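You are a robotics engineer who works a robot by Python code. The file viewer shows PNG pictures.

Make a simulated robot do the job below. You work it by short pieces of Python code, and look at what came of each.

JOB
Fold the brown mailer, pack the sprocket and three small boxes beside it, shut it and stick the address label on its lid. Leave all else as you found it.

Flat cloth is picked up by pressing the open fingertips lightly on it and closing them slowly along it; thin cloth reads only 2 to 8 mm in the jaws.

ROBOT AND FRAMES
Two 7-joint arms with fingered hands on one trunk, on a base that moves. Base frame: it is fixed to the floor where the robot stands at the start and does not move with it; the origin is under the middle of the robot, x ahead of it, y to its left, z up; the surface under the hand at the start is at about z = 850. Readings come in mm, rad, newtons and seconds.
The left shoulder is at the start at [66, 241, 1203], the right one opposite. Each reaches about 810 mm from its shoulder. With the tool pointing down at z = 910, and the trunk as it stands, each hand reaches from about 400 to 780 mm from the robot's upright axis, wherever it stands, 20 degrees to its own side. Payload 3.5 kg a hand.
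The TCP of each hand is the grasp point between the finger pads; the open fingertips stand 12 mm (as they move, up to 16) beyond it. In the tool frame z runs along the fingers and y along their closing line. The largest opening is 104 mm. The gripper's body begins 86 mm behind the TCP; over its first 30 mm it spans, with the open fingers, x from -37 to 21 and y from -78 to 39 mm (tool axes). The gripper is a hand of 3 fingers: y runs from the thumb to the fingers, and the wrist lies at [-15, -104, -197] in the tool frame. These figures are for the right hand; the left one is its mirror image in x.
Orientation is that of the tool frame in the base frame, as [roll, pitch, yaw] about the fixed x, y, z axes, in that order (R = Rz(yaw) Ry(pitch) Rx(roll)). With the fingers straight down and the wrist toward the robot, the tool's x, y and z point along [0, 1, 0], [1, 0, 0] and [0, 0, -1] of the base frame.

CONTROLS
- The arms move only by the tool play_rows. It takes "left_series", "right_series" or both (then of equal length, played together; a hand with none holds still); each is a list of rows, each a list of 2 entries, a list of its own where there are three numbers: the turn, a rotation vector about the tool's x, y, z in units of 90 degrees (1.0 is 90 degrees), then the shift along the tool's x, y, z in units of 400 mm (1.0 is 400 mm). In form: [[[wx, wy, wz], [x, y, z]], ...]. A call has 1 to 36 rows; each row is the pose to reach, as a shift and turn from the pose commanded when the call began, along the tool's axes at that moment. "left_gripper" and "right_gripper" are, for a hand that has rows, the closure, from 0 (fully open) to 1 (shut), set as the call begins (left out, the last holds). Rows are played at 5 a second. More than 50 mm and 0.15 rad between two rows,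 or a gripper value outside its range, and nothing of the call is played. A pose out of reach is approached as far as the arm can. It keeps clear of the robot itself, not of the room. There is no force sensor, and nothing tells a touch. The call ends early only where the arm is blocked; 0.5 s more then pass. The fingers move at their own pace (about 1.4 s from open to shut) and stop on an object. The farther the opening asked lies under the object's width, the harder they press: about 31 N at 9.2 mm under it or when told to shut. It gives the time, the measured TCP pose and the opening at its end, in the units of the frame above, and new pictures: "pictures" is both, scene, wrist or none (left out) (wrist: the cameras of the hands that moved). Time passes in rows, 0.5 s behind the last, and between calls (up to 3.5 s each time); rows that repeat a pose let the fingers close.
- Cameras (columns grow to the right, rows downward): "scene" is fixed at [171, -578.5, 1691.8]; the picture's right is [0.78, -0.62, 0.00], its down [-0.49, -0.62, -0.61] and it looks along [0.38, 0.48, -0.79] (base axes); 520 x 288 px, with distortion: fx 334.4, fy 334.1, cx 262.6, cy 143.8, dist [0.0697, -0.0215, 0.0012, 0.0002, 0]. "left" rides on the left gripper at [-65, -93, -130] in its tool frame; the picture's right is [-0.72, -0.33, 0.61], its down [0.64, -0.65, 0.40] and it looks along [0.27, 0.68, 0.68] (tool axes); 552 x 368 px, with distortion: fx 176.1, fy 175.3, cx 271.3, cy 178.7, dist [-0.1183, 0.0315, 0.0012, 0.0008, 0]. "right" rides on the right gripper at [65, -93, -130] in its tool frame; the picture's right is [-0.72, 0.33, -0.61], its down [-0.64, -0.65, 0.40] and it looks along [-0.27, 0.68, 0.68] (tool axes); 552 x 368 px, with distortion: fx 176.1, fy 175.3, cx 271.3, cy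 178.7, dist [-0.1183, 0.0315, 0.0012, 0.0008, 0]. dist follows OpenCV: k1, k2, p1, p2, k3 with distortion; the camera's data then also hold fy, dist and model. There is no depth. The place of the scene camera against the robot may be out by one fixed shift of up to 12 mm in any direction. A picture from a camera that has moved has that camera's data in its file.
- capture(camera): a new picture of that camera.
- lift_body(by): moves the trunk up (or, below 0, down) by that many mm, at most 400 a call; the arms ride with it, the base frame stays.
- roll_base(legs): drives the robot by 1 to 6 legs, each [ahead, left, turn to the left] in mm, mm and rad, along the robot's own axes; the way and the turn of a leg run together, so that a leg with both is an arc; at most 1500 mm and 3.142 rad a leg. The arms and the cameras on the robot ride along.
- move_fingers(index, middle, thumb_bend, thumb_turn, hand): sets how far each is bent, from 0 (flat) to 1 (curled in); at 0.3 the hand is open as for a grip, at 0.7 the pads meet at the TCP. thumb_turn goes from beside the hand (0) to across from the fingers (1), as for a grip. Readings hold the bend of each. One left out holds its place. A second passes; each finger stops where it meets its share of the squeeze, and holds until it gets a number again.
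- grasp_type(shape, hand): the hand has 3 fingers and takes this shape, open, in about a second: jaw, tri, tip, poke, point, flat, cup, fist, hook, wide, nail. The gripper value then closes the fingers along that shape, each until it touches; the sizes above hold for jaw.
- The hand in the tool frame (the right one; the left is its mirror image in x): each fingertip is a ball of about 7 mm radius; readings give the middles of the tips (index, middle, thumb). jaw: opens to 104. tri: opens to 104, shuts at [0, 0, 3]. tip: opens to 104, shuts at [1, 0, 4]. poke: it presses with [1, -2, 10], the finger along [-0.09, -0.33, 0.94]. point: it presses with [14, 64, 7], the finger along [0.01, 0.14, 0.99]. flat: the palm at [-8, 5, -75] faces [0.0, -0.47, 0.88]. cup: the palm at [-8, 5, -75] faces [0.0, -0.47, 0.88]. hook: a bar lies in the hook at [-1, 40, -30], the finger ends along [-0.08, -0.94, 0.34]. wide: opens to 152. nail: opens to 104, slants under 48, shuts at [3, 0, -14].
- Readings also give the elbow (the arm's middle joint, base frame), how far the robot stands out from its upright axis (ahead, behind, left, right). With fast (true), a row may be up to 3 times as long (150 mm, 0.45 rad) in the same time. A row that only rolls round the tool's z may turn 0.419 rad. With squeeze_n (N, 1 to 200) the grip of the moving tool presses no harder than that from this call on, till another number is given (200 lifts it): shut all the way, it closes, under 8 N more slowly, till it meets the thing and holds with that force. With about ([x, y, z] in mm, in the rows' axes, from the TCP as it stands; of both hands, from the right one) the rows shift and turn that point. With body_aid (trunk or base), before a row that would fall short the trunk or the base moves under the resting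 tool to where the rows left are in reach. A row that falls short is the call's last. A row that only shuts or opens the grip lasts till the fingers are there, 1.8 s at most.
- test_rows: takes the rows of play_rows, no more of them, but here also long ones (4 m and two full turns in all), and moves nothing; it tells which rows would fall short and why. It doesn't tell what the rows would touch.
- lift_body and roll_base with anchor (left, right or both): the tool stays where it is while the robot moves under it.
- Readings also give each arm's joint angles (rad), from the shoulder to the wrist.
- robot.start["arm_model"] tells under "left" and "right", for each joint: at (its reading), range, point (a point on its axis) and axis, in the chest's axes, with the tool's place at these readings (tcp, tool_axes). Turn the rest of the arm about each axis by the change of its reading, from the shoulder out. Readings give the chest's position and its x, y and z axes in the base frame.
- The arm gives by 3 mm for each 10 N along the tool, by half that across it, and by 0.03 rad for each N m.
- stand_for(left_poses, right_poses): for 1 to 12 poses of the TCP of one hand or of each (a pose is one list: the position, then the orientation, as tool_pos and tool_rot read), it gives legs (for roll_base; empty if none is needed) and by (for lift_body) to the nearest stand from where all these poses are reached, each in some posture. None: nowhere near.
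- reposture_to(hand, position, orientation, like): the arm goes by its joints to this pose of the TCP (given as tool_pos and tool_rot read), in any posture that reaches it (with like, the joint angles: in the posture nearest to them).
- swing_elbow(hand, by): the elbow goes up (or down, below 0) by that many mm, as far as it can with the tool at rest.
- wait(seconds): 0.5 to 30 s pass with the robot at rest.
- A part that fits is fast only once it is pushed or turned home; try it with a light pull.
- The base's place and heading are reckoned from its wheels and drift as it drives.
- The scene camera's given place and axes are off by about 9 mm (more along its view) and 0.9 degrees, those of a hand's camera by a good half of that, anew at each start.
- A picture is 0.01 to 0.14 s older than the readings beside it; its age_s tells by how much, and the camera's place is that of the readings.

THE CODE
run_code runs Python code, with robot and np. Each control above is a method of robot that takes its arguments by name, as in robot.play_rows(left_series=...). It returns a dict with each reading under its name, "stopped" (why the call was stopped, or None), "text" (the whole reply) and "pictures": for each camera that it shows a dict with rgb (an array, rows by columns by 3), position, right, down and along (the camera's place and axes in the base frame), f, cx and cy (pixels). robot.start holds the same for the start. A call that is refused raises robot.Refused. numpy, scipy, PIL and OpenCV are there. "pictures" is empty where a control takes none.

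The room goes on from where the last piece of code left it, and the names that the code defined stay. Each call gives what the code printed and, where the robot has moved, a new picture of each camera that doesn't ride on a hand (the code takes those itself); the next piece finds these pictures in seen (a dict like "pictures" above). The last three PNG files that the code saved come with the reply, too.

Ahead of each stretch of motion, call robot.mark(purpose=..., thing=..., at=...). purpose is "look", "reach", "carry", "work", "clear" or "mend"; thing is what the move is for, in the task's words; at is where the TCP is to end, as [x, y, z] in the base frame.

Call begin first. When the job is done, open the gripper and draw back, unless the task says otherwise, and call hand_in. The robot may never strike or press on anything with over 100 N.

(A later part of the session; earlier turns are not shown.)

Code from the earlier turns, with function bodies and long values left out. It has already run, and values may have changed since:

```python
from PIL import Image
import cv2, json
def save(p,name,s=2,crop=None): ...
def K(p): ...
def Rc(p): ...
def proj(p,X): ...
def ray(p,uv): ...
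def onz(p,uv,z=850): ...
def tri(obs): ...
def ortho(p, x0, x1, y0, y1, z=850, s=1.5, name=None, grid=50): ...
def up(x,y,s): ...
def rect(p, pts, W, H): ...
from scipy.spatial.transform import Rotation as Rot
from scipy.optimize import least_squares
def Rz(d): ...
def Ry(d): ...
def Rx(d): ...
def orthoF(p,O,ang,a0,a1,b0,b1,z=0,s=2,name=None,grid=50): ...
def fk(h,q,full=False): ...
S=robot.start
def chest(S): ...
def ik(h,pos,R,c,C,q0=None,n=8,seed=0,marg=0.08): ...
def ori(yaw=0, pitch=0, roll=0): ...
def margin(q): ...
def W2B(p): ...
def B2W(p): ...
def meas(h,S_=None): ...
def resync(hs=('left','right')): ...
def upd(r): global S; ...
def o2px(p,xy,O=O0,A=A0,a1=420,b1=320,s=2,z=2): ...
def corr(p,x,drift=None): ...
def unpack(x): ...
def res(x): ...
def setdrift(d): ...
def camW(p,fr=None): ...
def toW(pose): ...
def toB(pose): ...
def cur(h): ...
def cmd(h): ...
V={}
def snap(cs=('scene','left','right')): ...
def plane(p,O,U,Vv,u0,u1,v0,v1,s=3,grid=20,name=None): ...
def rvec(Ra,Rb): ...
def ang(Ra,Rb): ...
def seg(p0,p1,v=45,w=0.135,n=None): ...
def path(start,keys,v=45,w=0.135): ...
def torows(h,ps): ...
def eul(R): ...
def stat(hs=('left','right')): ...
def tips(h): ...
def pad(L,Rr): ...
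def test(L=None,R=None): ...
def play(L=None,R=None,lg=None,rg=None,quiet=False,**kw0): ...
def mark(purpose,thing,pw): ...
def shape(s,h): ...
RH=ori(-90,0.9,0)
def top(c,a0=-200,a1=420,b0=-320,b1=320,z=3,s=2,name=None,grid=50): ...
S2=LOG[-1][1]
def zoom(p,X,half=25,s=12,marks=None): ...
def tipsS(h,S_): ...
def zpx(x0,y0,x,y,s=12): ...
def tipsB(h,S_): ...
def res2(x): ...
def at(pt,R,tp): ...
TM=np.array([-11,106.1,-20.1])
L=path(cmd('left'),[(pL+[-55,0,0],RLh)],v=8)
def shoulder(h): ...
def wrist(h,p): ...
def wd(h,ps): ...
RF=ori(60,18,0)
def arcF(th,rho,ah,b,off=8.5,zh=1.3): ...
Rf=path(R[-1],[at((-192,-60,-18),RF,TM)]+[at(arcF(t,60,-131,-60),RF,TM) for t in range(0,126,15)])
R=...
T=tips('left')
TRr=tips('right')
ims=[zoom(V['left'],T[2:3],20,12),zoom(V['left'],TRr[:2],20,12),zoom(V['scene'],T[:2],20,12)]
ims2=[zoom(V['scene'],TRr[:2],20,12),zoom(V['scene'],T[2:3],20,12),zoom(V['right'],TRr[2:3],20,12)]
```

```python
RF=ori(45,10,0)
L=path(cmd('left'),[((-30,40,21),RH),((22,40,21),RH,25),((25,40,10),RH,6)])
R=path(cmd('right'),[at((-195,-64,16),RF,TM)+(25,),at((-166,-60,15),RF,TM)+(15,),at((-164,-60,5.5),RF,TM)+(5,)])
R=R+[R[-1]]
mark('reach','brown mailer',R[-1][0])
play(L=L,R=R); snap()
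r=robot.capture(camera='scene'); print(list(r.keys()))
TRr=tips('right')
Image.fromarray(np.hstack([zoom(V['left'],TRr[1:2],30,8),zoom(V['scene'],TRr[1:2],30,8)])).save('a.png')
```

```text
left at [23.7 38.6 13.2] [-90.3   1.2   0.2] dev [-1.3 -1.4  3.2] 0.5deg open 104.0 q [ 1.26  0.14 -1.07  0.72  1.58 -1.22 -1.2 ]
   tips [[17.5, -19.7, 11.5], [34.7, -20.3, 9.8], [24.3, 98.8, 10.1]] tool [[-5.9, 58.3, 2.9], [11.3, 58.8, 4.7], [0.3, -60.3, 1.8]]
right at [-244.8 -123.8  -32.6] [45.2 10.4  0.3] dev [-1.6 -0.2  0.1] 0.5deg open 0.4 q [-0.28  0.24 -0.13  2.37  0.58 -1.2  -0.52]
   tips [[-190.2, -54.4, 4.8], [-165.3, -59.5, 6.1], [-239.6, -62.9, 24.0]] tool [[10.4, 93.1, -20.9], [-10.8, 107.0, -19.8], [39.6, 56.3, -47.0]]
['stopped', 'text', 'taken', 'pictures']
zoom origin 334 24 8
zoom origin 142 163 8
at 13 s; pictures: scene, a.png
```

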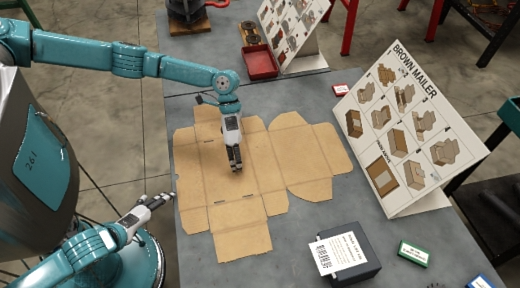

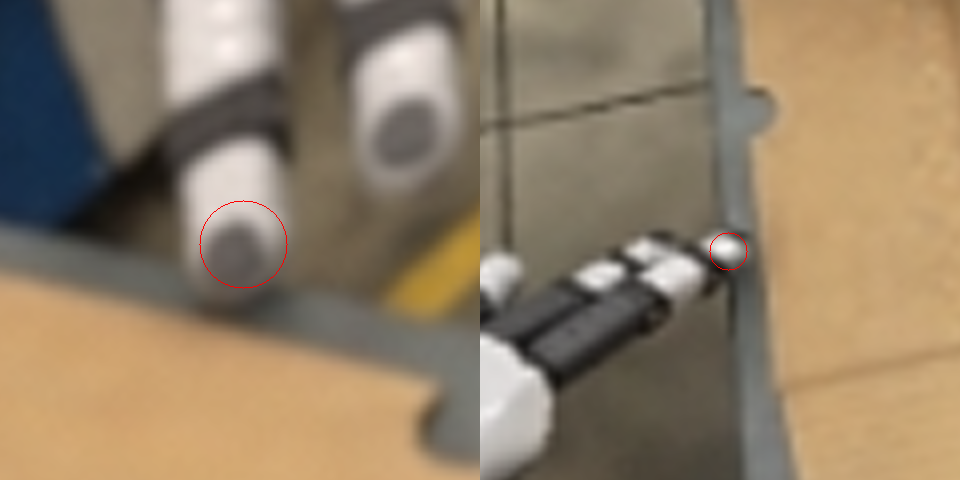

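```python
def polF(r,ph,b=-60,ah=-76.5,zh=1.3):
    t=np.radians(ph); return np.array([ah-r*np.cos(t),b,zh+r*np.sin(t)])
R=path(cmd('right'),[at((-156,-60,5.5),RF,TM)],v=3)+[at(polF(79.5,ph),RF,TM) for ph in [4.5,6.5,9,12,16,20]]
mark('work','brown mailer front wall',R[-1][0])
play(R=R); snap()
save(V['left'],'a.png',2); save(V['right'],'b.png',2)
```

```text
right at [-232.8 -125.3  -10.6] [45.1 10.  -0.1] dev [-2.4 -1.7 -0.9] 0.1deg open 0.4 q [-0.21  0.25 -0.13  2.41  0.58 -1.29 -0.46]
   tips [[-178.0, -55.6, 26.1], [-153.7, -60.9, 27.1], [-227.5, -63.9, 45.4]] tool [[10.4, 93.1, -20.9], [-10.5, 106.5, -19.5], [39.6, 56.3, -47.0]]
at 16 s; pictures: scene, a.png, b.png
```

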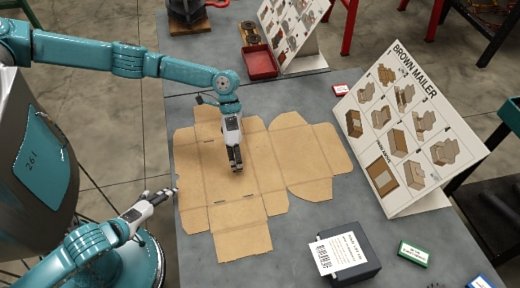

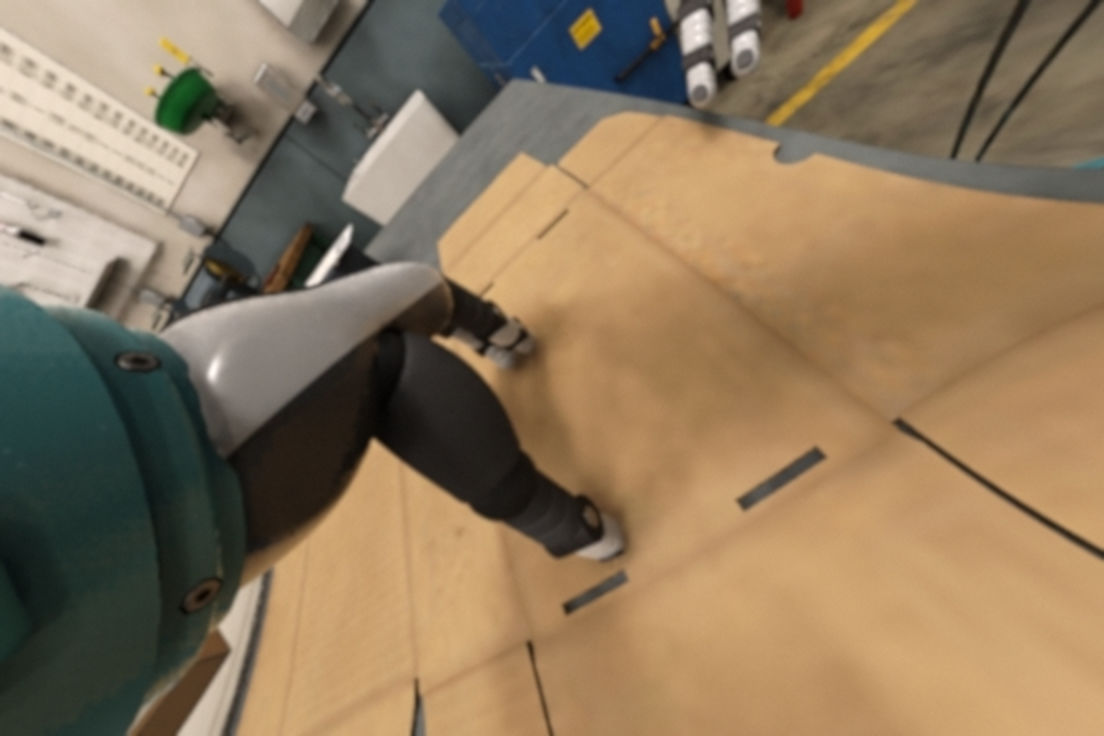

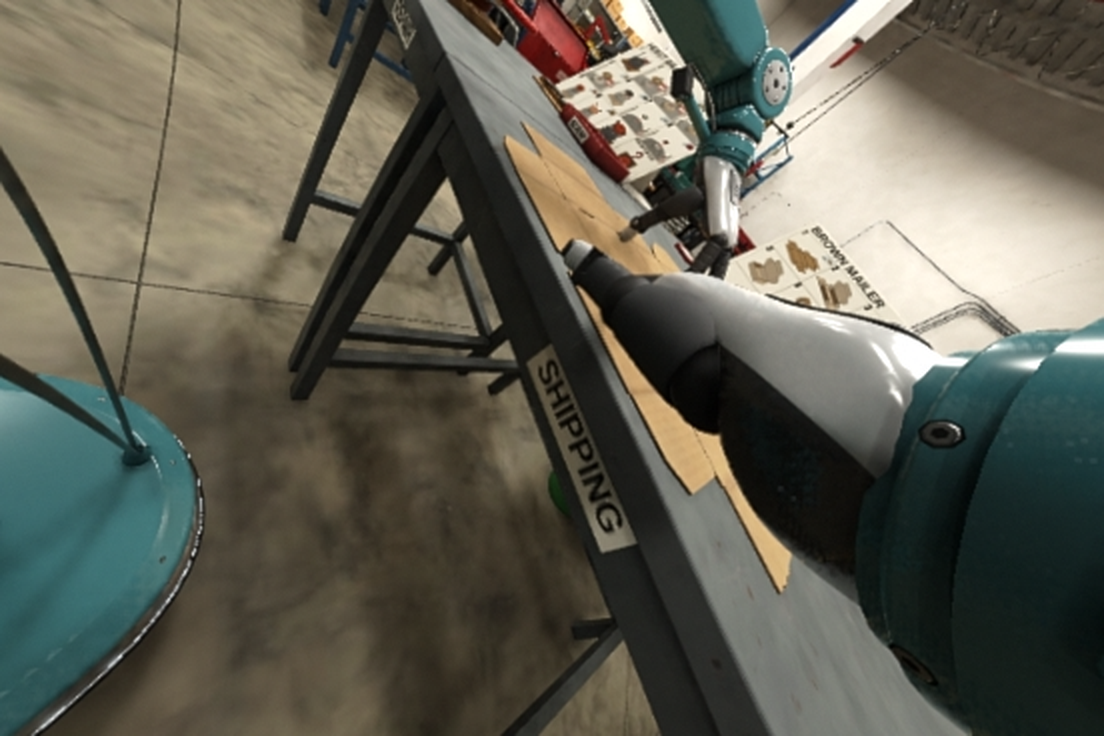

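```python
print(V['right']['position'])
plane(V['right'],[-154.6,0,0],[0,-1,0],[0,0,-1],60,220,-15,15,s=8,grid=10,name='a.png')
top('left',-180,170,-150,220,z=2.,s=3,name='b.png');
save(V['right'],'c.png',8,(300,190,420,310))
```

```text
[-361.79723656 -160.67688051  102.14272592]
at 16 s; pictures: a.png, b.png, c.png
```

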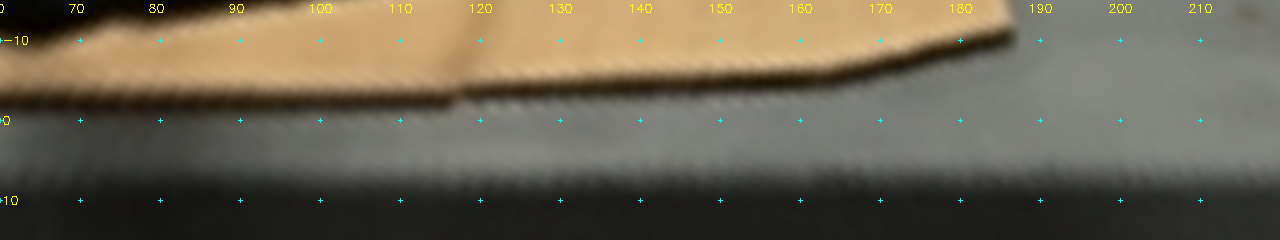

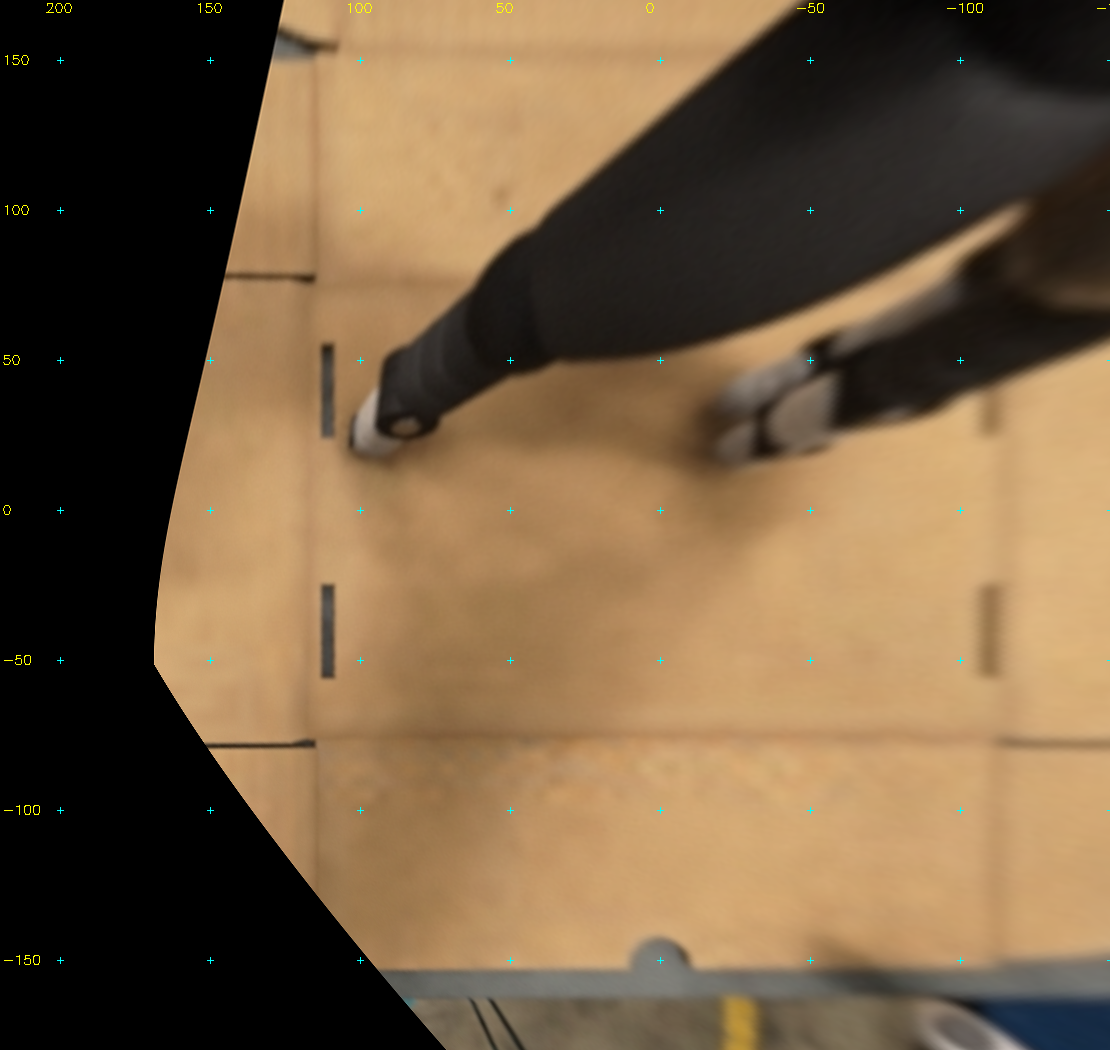

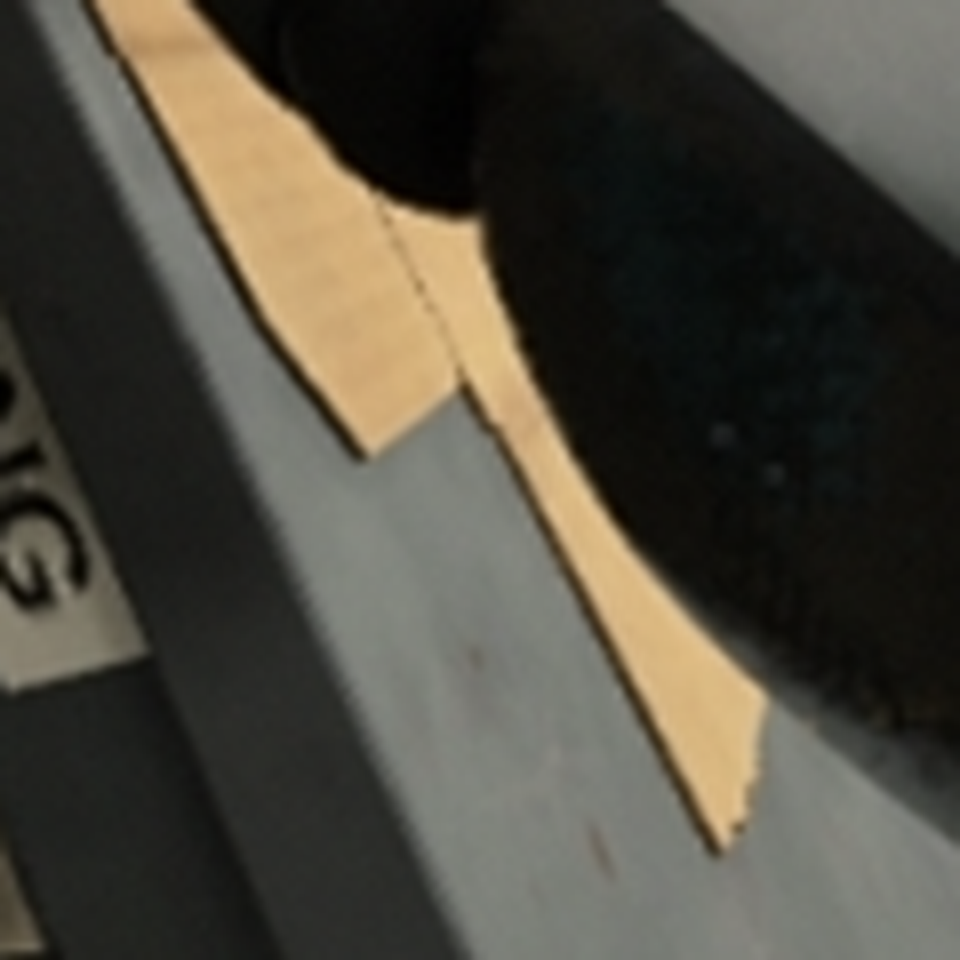

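```python
R=path(cmd('right'),[at((-164,-60,14),RF,TM)+(20,),at((-163.5,-60,5),RF,TM)+(6,),at((-152,-60,5),RF,TM)+(4,)])
R=R+[R[-1]]
mark('mend','brown mailer front wall',R[-1][0])
play(R=R); snap(); print(S['right_bend'])
TRr=tips('right')
Image.fromarray(np.hstack([zoom(V['left'],TRr[1:2],30,8),zoom(V['scene'],TRr[1:2],30,8)])).save('a.png')
top('left',-180,-20,-150,150,z=2.,s=3,name='b.png');
```

```text
right at [-233.1 -123.8  -31.8] [45.4 10.5 -0.2] dev [-1.9 -0.1  1.4] 0.7deg open 0.4 q [-0.24  0.26 -0.14  2.35  0.59 -1.2  -0.51]
   tips [[-179.1, -53.9, 5.6], [-156.7, -58.4, 5.9], [-228.6, -62.5, 24.5]] tool [[10.4, 93.1, -20.9], [-8.7, 105.4, -18.8], [39.6, 56.3, -47.0]]
[0.01, 0.0, 0.32, 0.0]
zoom origin 330 28 8
zoom origin 145 163 8
at 18 s; pictures: scene, a.png, b.png
```

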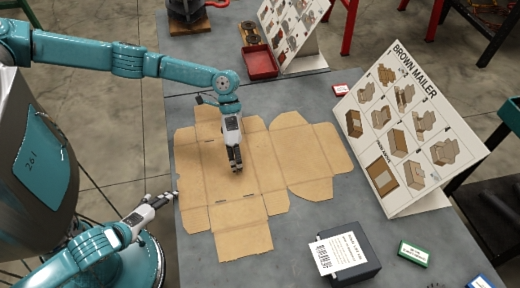

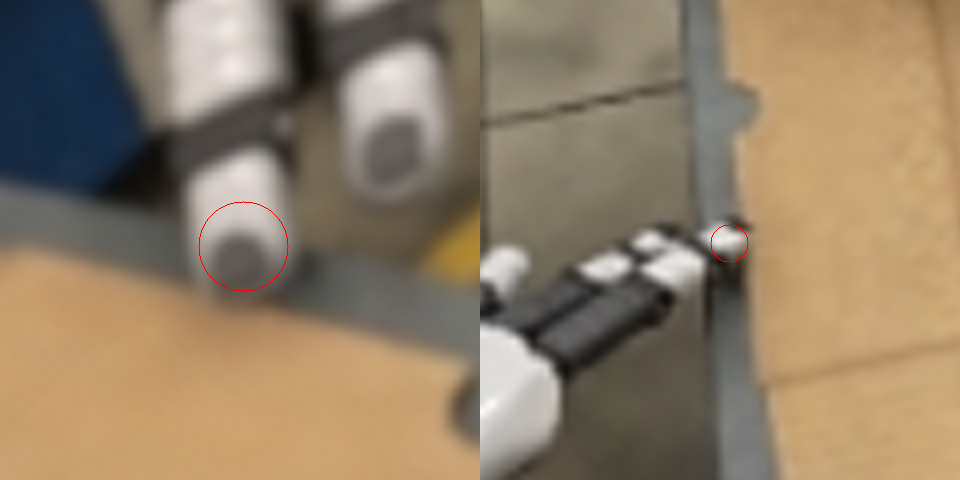

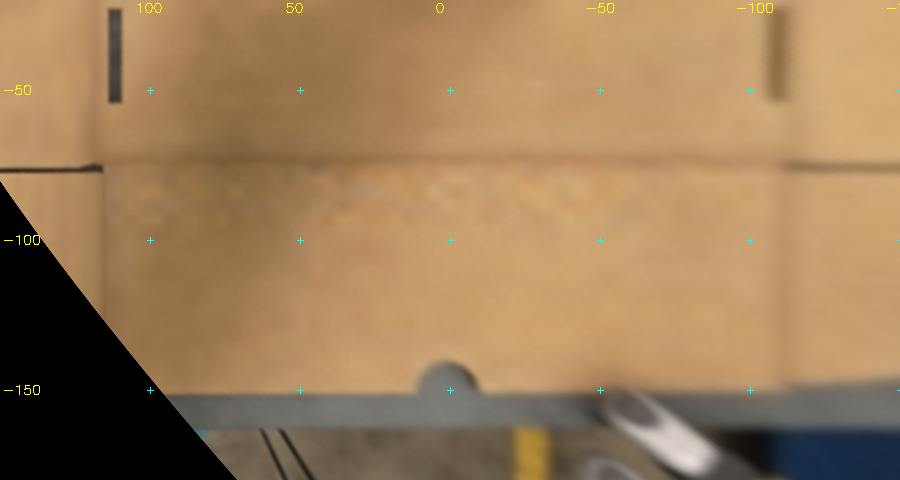

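```python
R=[at(polF(77.0,ph,ah=-74.5),RF,TM) for ph in [4,5.5,7.5,10,13,16,20]]
mark('work','brown mailer front wall',R[-1][0])
play(R=R); snap()
save(V['left'],'a.png',2)
```

```text
right at [-227.  -122.4   -9.5] [45.1 10.1  0. ] dev [-0.9  1.3  1.1] 0.1deg open 0.4 q [-0.18  0.24 -0.14  2.4   0.58 -1.31 -0.46]
   tips [[-170.9, -51.6, 27.2], [-147.9, -58.5, 27.8], [-221.7, -61.0, 46.6]] tool [[10.2, 94.8, -20.5], [-11.0, 106.0, -19.1], [39.6, 56.3, -47.0]]
at 20 s; pictures: scene, a.png
```

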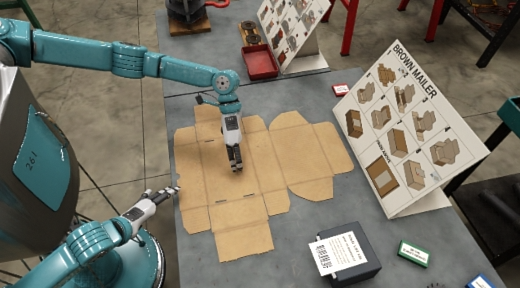

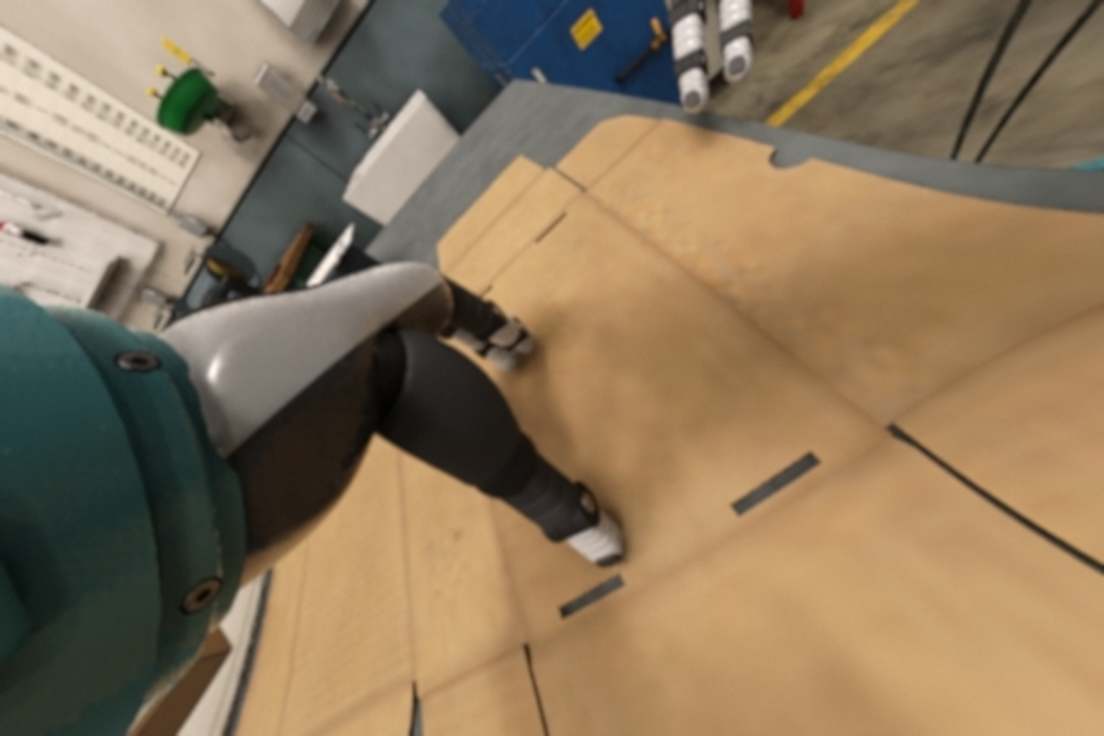

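```python
RN=ori(10,15,0)
mark('mend','brown mailer front wall',(-150,-60,30))
R=path(cmd('right'),[at((-150,-60,75),ori(35,12,0),TM)])
play(R=R,quiet=True)
shape('nail','right')
R=path(cmd('right'),[((-150,-62,32),RN)],v=30)
play(R=R,rg=0.72); snap(); print(S['right_bend'])
pr,Rr=cur('right')
a=plane(V['left'],pr,Rr[:,1],Rr[:,2],-70,60,-80,30,s=6,grid=10)
b=plane(V['right'],pr,Rr[:,1],Rr[:,2],-70,60,-80,30,s=6,grid=10)
Image.fromarray(np.hstack([a,b])).save('a.png'); save(V['right'],'b.png',2)
```

```text
right nail [[0.2, 58.3, 2.1], [-8.5, -2.8, -44.6], [9.9, -52.3, 4.3]] [0.3, 0.92, 0.32, 0.88]
right at [-149.6  -64.    13. ] [14.  14.1 -0.2] dev [  0.4  -2.  -19. ] 4.1deg open 37.0 q [ 0.    0.02 -0.49  2.27 -0.22 -1.27  0.18]
   tips [[-132.0, -57.9, 32.7], [-163.2, -75.8, 59.1], [-175.6, -68.8, 23.3]] tool [[1.6, 22.8, -14.6], [-8.4, -4.3, -48.6], [1.5, -23.1, -16.4]]
[0.71, 0.94, 0.45, 1.0]
at 23 s; pictures: scene, a.png, b.png
```

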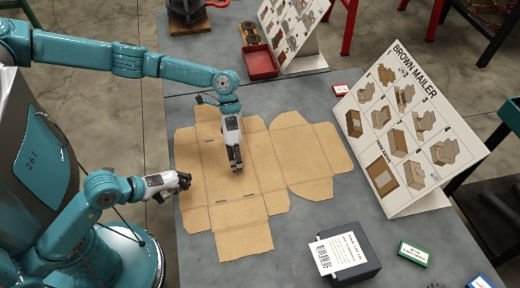

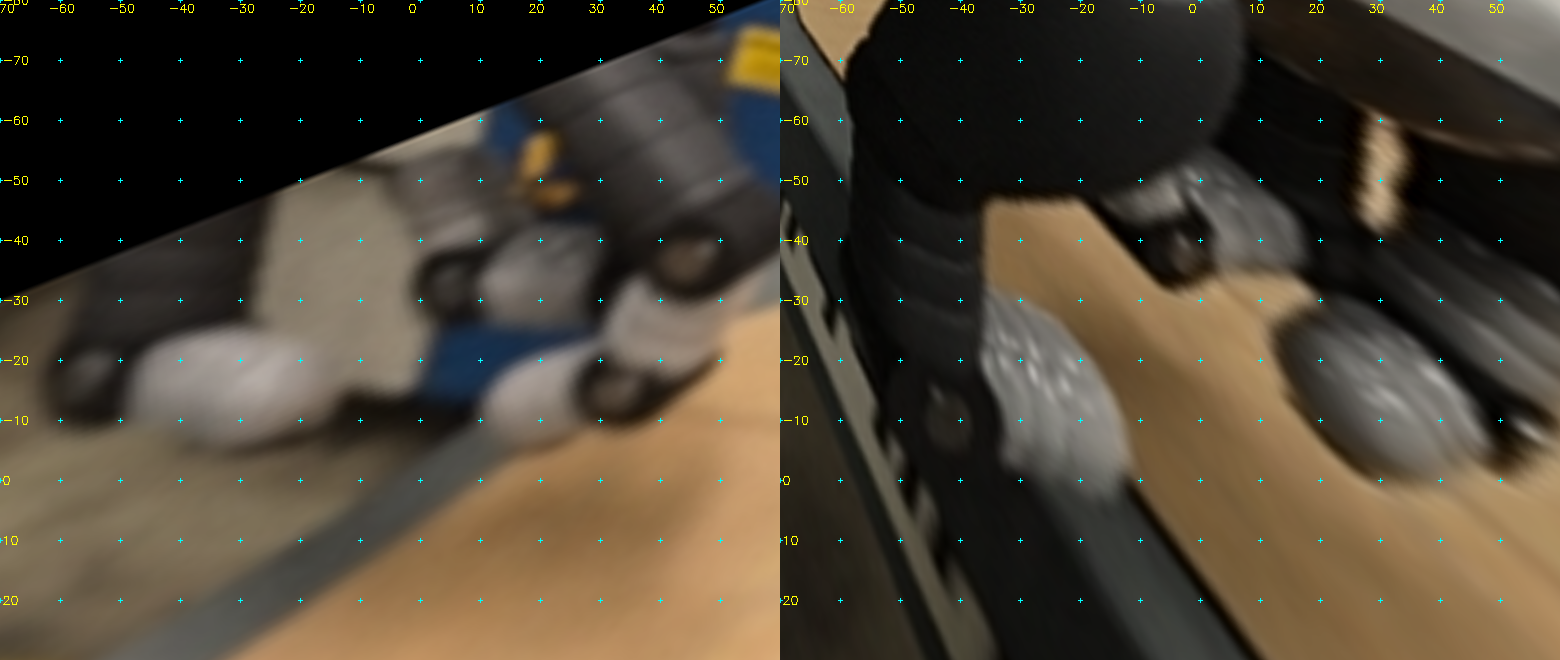

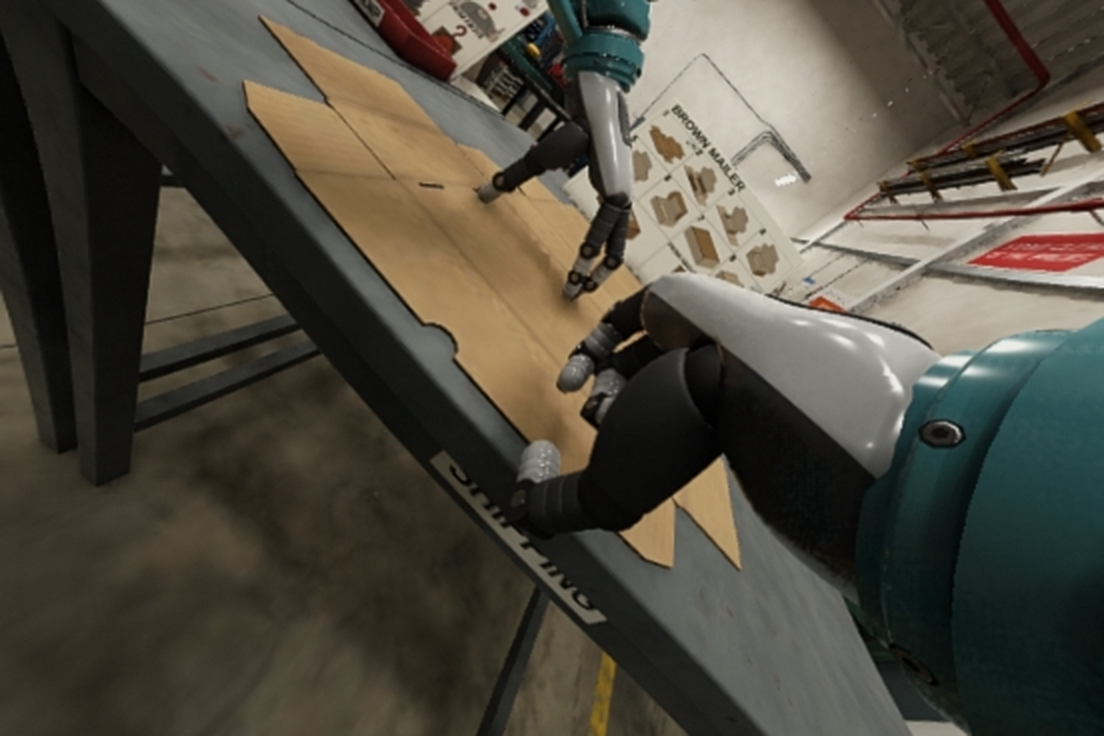

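```python
upd(robot.move_fingers(index=0.92,hand='right')); stat(['right']); print(S['right_bend'])
snap(['right','left'])
pr,Rr=cur('right')
a=plane(V['left'],pr,Rr[:,1],Rr[:,2],-70,60,-80,30,s=6,grid=10)
b=plane(V['right'],pr,Rr[:,1],Rr[:,2],-70,60,-80,30,s=6,grid=10)
Image.fromarray(np.hstack([a,b])).save('a.png')
```

```text
right at [-151.8  -65.3   13.3] [14.1 14.1 -0.3] dev [ -1.8  -3.3 -18.7] 4.2deg open 13.4 q [-0.    0.02 -0.49  2.27 -0.22 -1.27  0.18]
   tips [[-176.5, -66.7, 49.5], [-164.5, -77.2, 58.1], [-178.2, -69.8, 22.0]] tool [[4.5, -14.7, -41.1], [-8.7, -3.9, -47.1], [2.1, -23.8, -15.0]]
[0.91, 0.93, 0.5, 1.0]
at 24 s; pictures: scene, a.png
```

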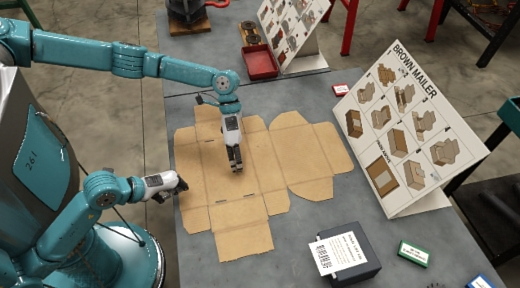

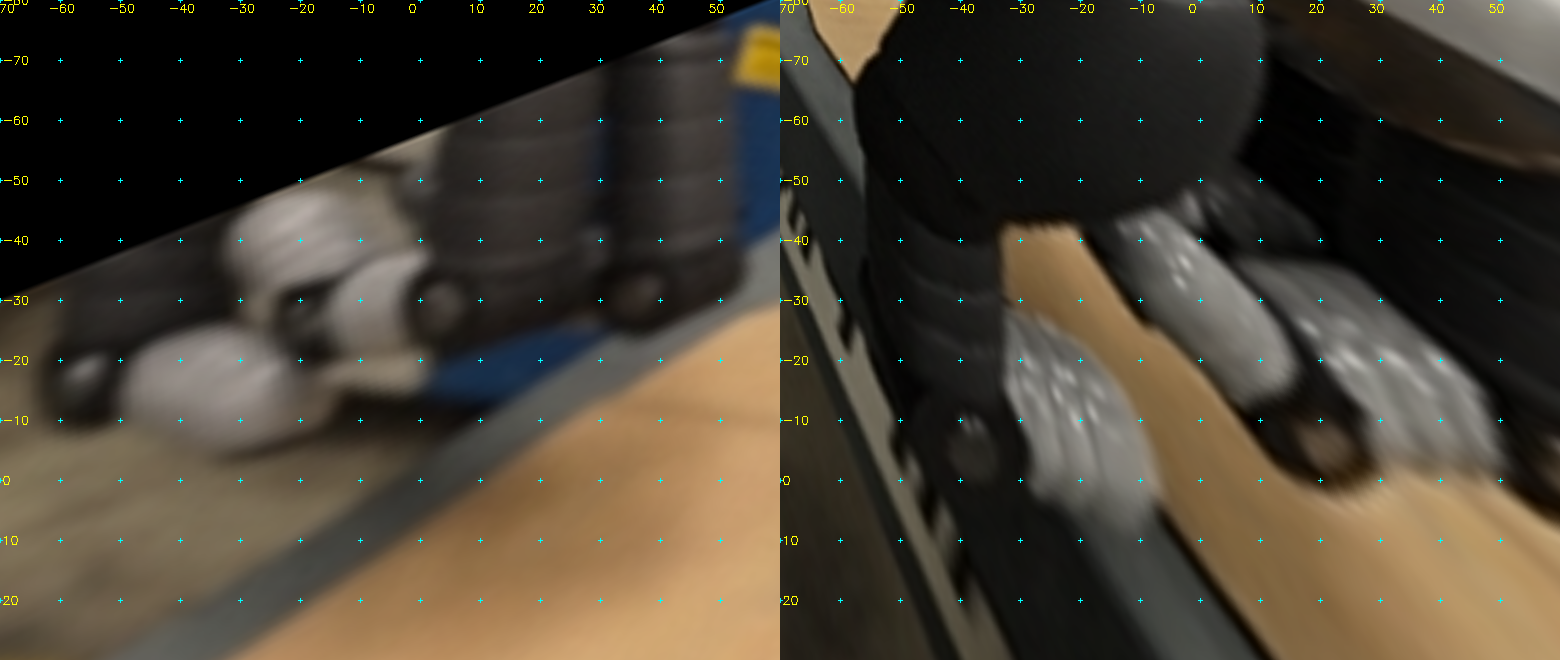

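```python
resync(['right']); TT=np.array([2,-23.8,-15.]); RN=ori(10,-8,0)
R=path(cmd('right'),[at((-168,-65,14),RN,TT)+(10,),at((-166,-65,5),RN,TT)+(4,)]); R+=[R[-1]]
mark('mend','brown mailer front wall',R[-1][0])
play(R=R)
R=path(cmd('right'),[at((-152,-65,5),RN,TT)+(3,)]); R+=[R[-1]]
play(R=R); snap(); print(S['right_bend'])
TRr=tips('right')
Image.fromarray(np.hstack([zoom(V['left'],TRr[2:3],30,8),zoom(V['right'],TRr[2:3],30,8)])).save('a.png')
top('left',-180,-20,-150,150,z=2.,s=3,name='b.png');
```

```text
right at [-144.6  -61.5  -10. ] [10.2 -7.6  0.1] dev [-0.1  1.7  3.2] 0.5deg open 13.6 q [ 0.35  0.08 -0.6   2.04 -0.01 -1.71  0.42]
   tips [[-154.6, -59.2, 34.3], [-140.7, -69.8, 37.2], [-166.2, -63.3, 8.0]] tool [[4.2, -15.2, -42.7], [-8.7, -3.9, -47.1], [2.1, -23.8, -15.0]]
right at [-132.5  -59.9   -9.9] [10.2 -7.7  0. ] dev [-2.   3.4  3.3] 0.4deg open 14.5 q [ 0.47  0.18 -0.7   1.99  0.11 -1.69  0.57]
   tips [[-142.5, -57.4, 34.4], [-128.6, -68.0, 37.3], [-154.9, -61.3, 8.3]] tool [[4.2, -15.2, -42.7], [-8.7, -3.9, -47.1], [2.5, -24.5, -15.1]]
[0.92, 0.93, 0.5, 1.0]
zoom origin 325 28 8
zoom origin 237 197 8
at 28 s; pictures: scene, a.png, b.png
```

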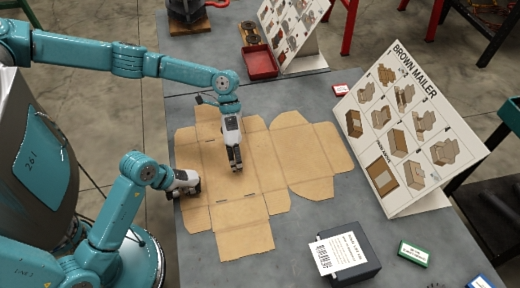

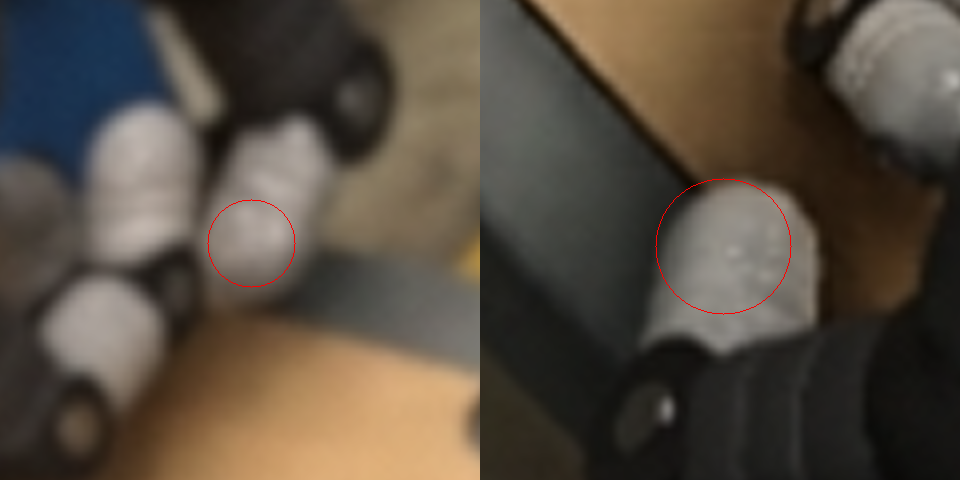

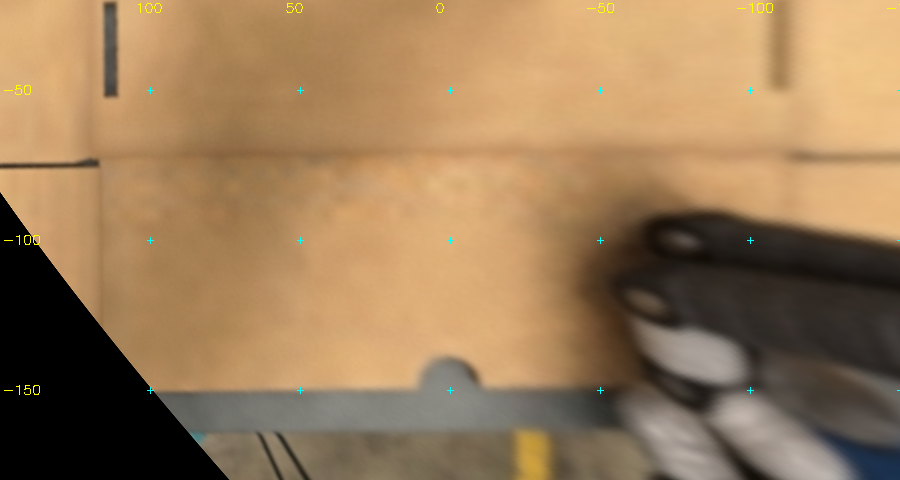

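```python
R=[at(polF(78.5,ph,b=-65,ah=-72),RN,TT) for ph in [4.5,6,7.5,9.5,12,15,18]]
mark('work','brown mailer front wall',R[-1][0])
play(R=R); snap()
save(V['right'],'a.png',2)
```

```text
right at [-123.7  -60.6    7.9] [10.2 -7.6  0.1] dev [1.4 2.7 0.5] 0.4deg open 14.5 q [ 0.55  0.21 -0.72  2.    0.17 -1.73  0.61]
   tips [[-133.7, -58.1, 52.2], [-119.8, -68.8, 55.1], [-145.5, -62.7, 25.7]] tool [[4.2, -15.2, -42.7], [-8.7, -3.9, -47.1], [1.8, -24.0, -14.8]]
at 29 s; pictures: scene, a.png
```

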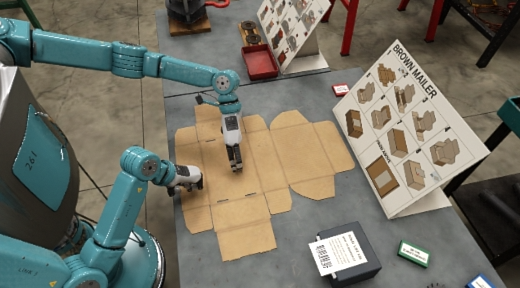

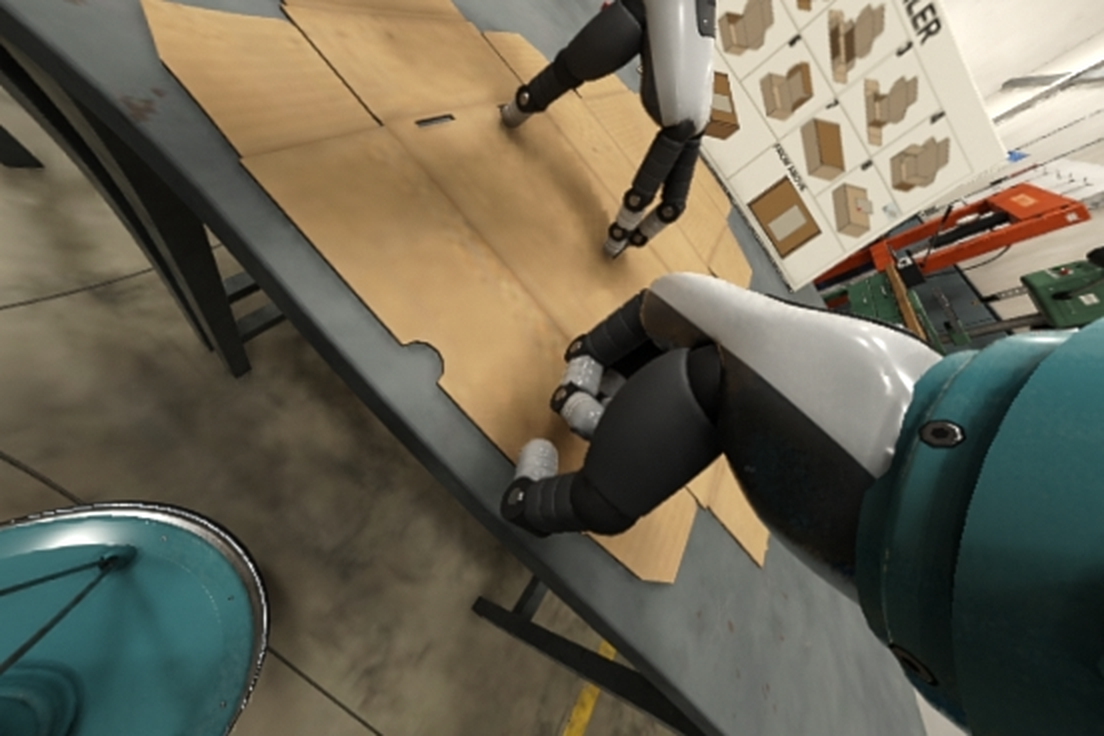

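```python
ZH=1.1
def mir(poly): return [(a,-b) for a,b in poly]
earF=[(-79,115.5),(-79,187),(-138,187),(-149,165),(-152,115.5)]; earB=[(-a,b) for a,b in earF]
dust=[(155.5,107),(158,122),(170,143),(190,161),(220,177),(273,177),(297,107)]
PAN={'base':(None,None,None,[(-76.5,-118),(-76.5,118),(76.5,118),(76.5,-118)]),
'F':('base',(-76.5,0),(0,1),[(-76.5,-115.8),(-76.5,115.8),(-154.6,115.8),(-154.6,-115.8)]),
'B':('base',(76.5,0),(0,-1),[(76.5,-115.8),(76.5,115.8),(155,115.8),(155,-115.8)]),
'L':('B',(155,0),(0,-1),[(155,-107),(155,107),(302,107),(302,-107)]),
'T':('L',(302,0),(0,-1),[(302,-103),(302,103),(358,101),(370,95),(374,83),(374,-83),(370,-95),(358,-101)])}
for s,sg in (('l',1),('r',-1)):
    m=(lambda p:p) if sg==1 else mir
    PAN['EF'+s]=('F',(0,115.5*sg),(sg,0),m(earF)); PAN['EB'+s]=('B',(0,115.5*sg),(sg,0),m(earB)); PAN['D'+s]=('L',(0,107*sg),(sg,0),m(dust))
    PAN['S'+s]=('base',(0,118*sg),(sg,0),m([(-77.5,118),(77.5,118),(77.5,197),(-77.5,197)]))
    PAN['P'+s]=('S'+s,(0,197*sg),(sg,0),m([(-74,197),(74,197),(74,205),(-74,205)]))
    PAN['I'+s]=('P'+s,(0,205*sg),(sg,0),m([(-74,205),(74,205),(70.5,280.3),(55,280.3),(53,283),(27,283),(25,280.3),(-25,280.3),(-27,283),(-53,283),(-55,280.3),(-70.5,280.3)]))
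BX={'a':0,'b':0,'yaw':0,'z':0,'tilt':0,'roll':0}
def boxT(st):
    T={}; R=Rz(st['yaw'])@Ry(-st.get('tilt',0))@Rx(st.get('roll',0)); T['base']=(R,np.array([st['a'],st['b'],ZH+st.get('z',0)]))
    for k,(par,pt,ax,_) in PAN.items():
        if par is None: continue
        Rp,tp=T[par]; p=np.array([*pt,0.]); Ri=Rot.from_rotvec(np.radians(st.get(k,0))*np.array([*ax,0.])).as_matrix()
        T[k]=(Rp@Ri,Rp@(p-Ri@p)+tp)
    return T
def bpt(st,k,u,v,w=0):
    R,t=boxT(st)[k]; return R@np.array([u,v,w],float)+t
def polys(st):
    T=boxT(st); return {k:np.c_[np.array(v[3],float),np.zeros(len(v[3]))]@T[k][0].T+T[k][1] for k,v in PAN.items()}
def overlay(p,st,s=3,crop=None,only=None,extra=None,name=None,col=(255,0,0)):
    crop=crop or (0,0,p['rgb'].shape[1],p['rgb'].shape[0]); x0,y0,x1,y1=crop
    im=cv2.resize(p['rgb'][y0:y1,x0:x1],None,fx=s,fy=s,interpolation=cv2.INTER_CUBIC); ov=im.copy()
    def px(X): return (proj(p,X)-[x0,y0])*s+(s-1)/2
    if st:
      for k,Q in polys(st).items():
        if only and k not in only: continue
        for i in range(len(Q)):
            u=px(np.linspace(Q[i],Q[(i+1)%len(Q)],12))
            for a_,b_ in zip(u[:-1],u[1:]):
                if min(a_.min(),b_.min())>-3000 and max(a_.max(),b_.max())<6000: cv2.line(ov,tuple(np.round(a_*16).astype(int).tolist()),tuple(np.round(b_*16).astype(int).tolist()),col,1,cv2.LINE_AA,4)
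    if extra is not None:
        for u in px(extra):
            if u.min()>-3000: cv2.circle(ov,tuple(np.round(u).astype(int).tolist()),3,(0,255,0),-1)
    im=cv2.addWeighted(ov,0.6,im,0.4,0)
    if name: Image.fromarray(im).save(name)
    return im
def fitpts(st,free,obs):
    # obs: (camera, panel, u, v, pixel)
    def f(x):
        s=dict(st); s.update(zip(free,x)); return np.concatenate([proj(c,bpt(s,k,u,v))[0]-np.array(px) for c,k,u,v,px in obs])
    so=least_squares(f,[st.get(k,0) for k in free]); s=dict(st); s.update(zip(free,np.round(so.x,1).tolist())); print({k:s[k] for k in free},'res',np.round(so.fun,1)); return s
def brown(p):
    im=p['rgb'].astype(np.float32); return np.clip(((im[...,0]-im[...,2])/(im.sum(2)+30)-0.03)/0.12,0,1)
def sil(p,st,ss=3):
    h,w=p['rgb'].shape[:2]; m=np.zeros((h*ss,w*ss),np.uint8)
    for k,Q in polys(st).items():
        X=np.concatenate([np.linspace(Q[i],Q[(i+1)%len(Q)],6)[:-1] for i in range(len(Q))]); u=proj(p,X)
        if u.min()<-3000: continue
        cv2.fillPoly(m,[np.round((u*ss+(ss-1)/2)*16).astype(np.int32)],255,cv2.LINE_8,4)
    return cv2.resize(m,(w,h),interpolation=cv2.INTER_AREA).astype(np.float32)/255
def fitsil(st,free,cams=('scene',),step=None):
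    from scipy.optimize import minimize
    Bm=[brown(V[c]) for c in cams]
    def f(x):
        s=dict(st); s.update(zip(free,x)); return sum(float(((sil(V[c],s)-b)**2).sum()) for c,b in zip(cams,Bm))
    x0=np.array([st.get(k,0) for k in free],float); stp=[4 if k in 'ab' else 1.5 if k=='yaw' else 6 for k in free]
    so=minimize(f,x0,method='Nelder-Mead',options={'initial_simplex':np.vstack([x0,x0+np.diag(stp)]),'xatol':0.1,'fatol':0.3,'maxfev':250*len(free)//2})
    s=dict(st); s.update(zip(free,np.round(so.x,1).tolist())); print({k:s[k] for k in free}); return s
BX=fitsil(BX,['a','b','yaw'])
overlay(V['scene'],BX,4,(150,70,390,280),name='a.png');
```

```text
{'a': 7.8, 'b': 0.8, 'yaw': 0.8}
at 29 s; pictures: a.png
```

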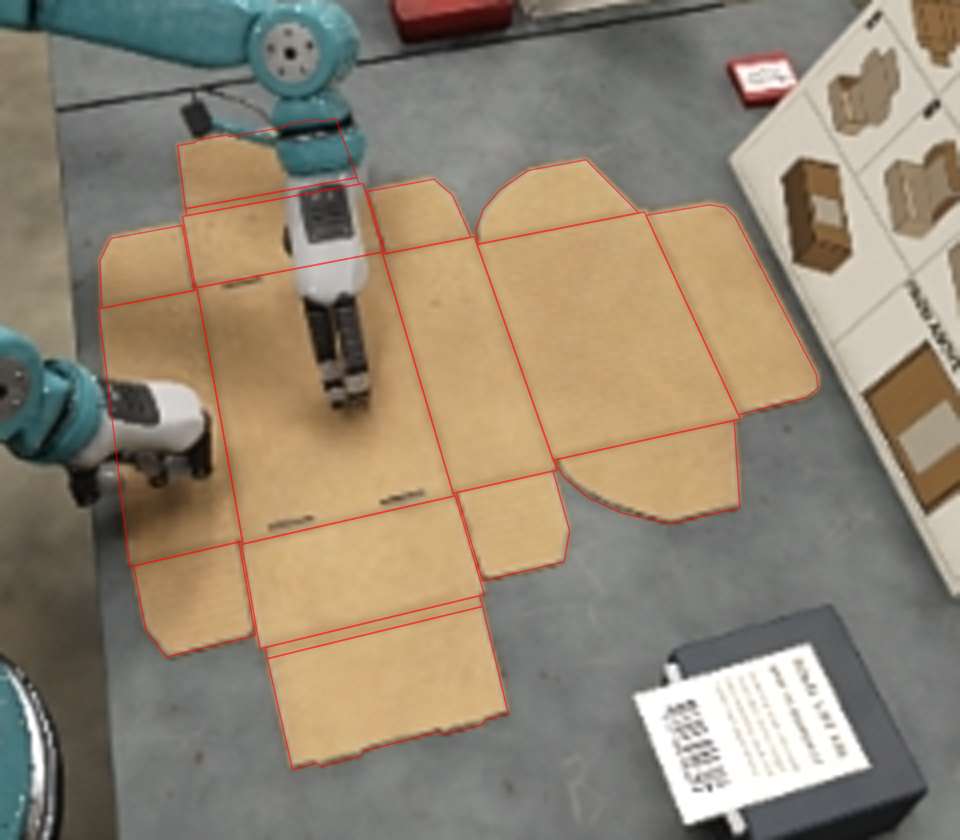

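```python
mark('reach','brown mailer',(60,-200,20))
pL,_=cmd('left'); pR,_=cmd('right')
play(L=path(cmd('left'),[((10,110,70),ori(-70,-10,0))],v=35),R=path(cmd('right'),[((-80,-150,70),ori(25,-12,0))],v=35),quiet=True)
shape('flat','right'); shape('flat','left'); stat(); resync()
TMl=TM*[-1,1,1]
RPr=ori(45,-25,0); RPl=ori(-45,-25,0)
R=path(cmd('right'),[at((98,-243,30),RPr,TM),at((98,-243,4),RPr,TM)+(9,)])
L=path(cmd('left'),[at((92,243,30),RPl,TMl),at((92,243,4),RPl,TMl)+(9,)])
Rp=path(R[-1],[at((-58,-243,4),RPr,TM)],v=20); Lp=path(L[-1],[at((-58,243,4),RPl,TMl)],v=20)
L,R=pad(L,R)
test(L=L+Lp,R=R+Rp)
```

```text
right flat [[10.7, 91.9, -21.2], [-11.3, 102.7, -17.2], [45.3, 51.9, -44.3]] [0.04, 0.03, 0.73, 0.28]
left flat [[-11.5, 93.1, -19.6], [11.2, 101.5, -13.6], [-47.1, 52.7, -45.6]] [0.02, 0.04, 0.32, 0.06]
left at [  8.8 109.   72.8] [-69.9  -9.9  -0.1] dev [-1.2 -1.   2.8] 0.2deg open 0.1 q [ 1.34  0.43 -1.17  1.24  1.4  -1.27 -0.5 ]
   tips [[30.8, 15.7, 76.0], [54.6, 16.8, 68.6], [-14.7, 36.7, 108.7]] tool [[-11.5, 93.1, -19.6], [11.2, 101.5, -13.6], [-47.1, 52.7, -45.6]]
right at [ -79.2 -150.7   69.7] [ 24.8 -11.7   0. ] dev [ 0.8 -0.7 -0.3] 0.3deg open 0.3 q [ 0.74  0.38 -0.49  1.92  0.61 -1.79  0.24]
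   tips [[6.7, -97.9, 73.9], [22.9, -115.7, 66.7], [-37.2, -86.5, 104.5]] tool [[11.8, 97.1, -24.4], [-11.2, 105.7, -18.9], [40.6, 56.6, -47.3]]
16 rows: every row is in reach
left fingertips at the last pose, as now bent (base frame): [[467.0, 185.0, 858.0], [490.0, 189.0, 850.0], [424.0, 195.0, 899.0]]
right fingertips at the last pose, as now bent (base frame): [[282.0, -243.0, 862.0], [297.0, -262.0, 853.0], [247.0, -226.0, 899.0]]
at 32 s; pictures: scene
```

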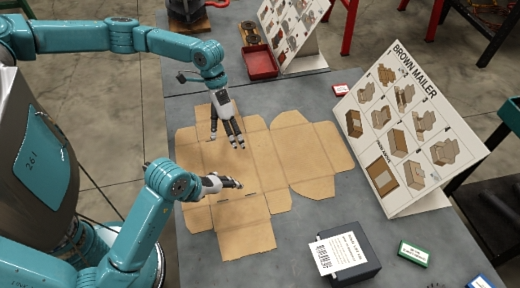

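```python
R=path(cmd('right'),[at((98,-243,30),RPr,TM),at((98,-243,4),RPr,TM)+(9,)])
L=path(cmd('left'),[at((92,243,30),RPl,TMl),at((92,243,4),RPl,TMl)+(9,)])
mark('reach','brown mailer',R[-1][0])
play(L=L,R=R)
```

```text
left at [ 10.7 310.1  31.4] [-45.1 -24.4   0.4] dev [0.5 0.8 0.8] 0.7deg open 0.1 q [ 1.31  0.67 -1.2   1.12  1.32 -1.35 -0.39]
   tips [[68.3, 236.3, 10.6], [93.2, 242.5, 4.8], [32.1, 231.7, 50.3]] tool [[-11.5, 93.1, -19.6], [10.5, 107.6, -19.6], [-40.1, 56.3, -46.7]]
right at [  17.1 -307.    30.4] [ 45.2 -24.6  -0.1] dev [ 0.8  2.2 -0.2] 0.5deg open 0.3 q [ 1.1   0.43 -0.54  0.98  0.82 -1.61 -0.63]
   tips [[77.7, -230.3, 12.7], [98.4, -239.6, 4.2], [38.4, -227.8, 49.7]] tool [[11.0, 95.7, -24.3], [-10.3, 106.5, -19.9], [40.6, 56.8, -47.2]]
at 35 s; pictures: scene
```

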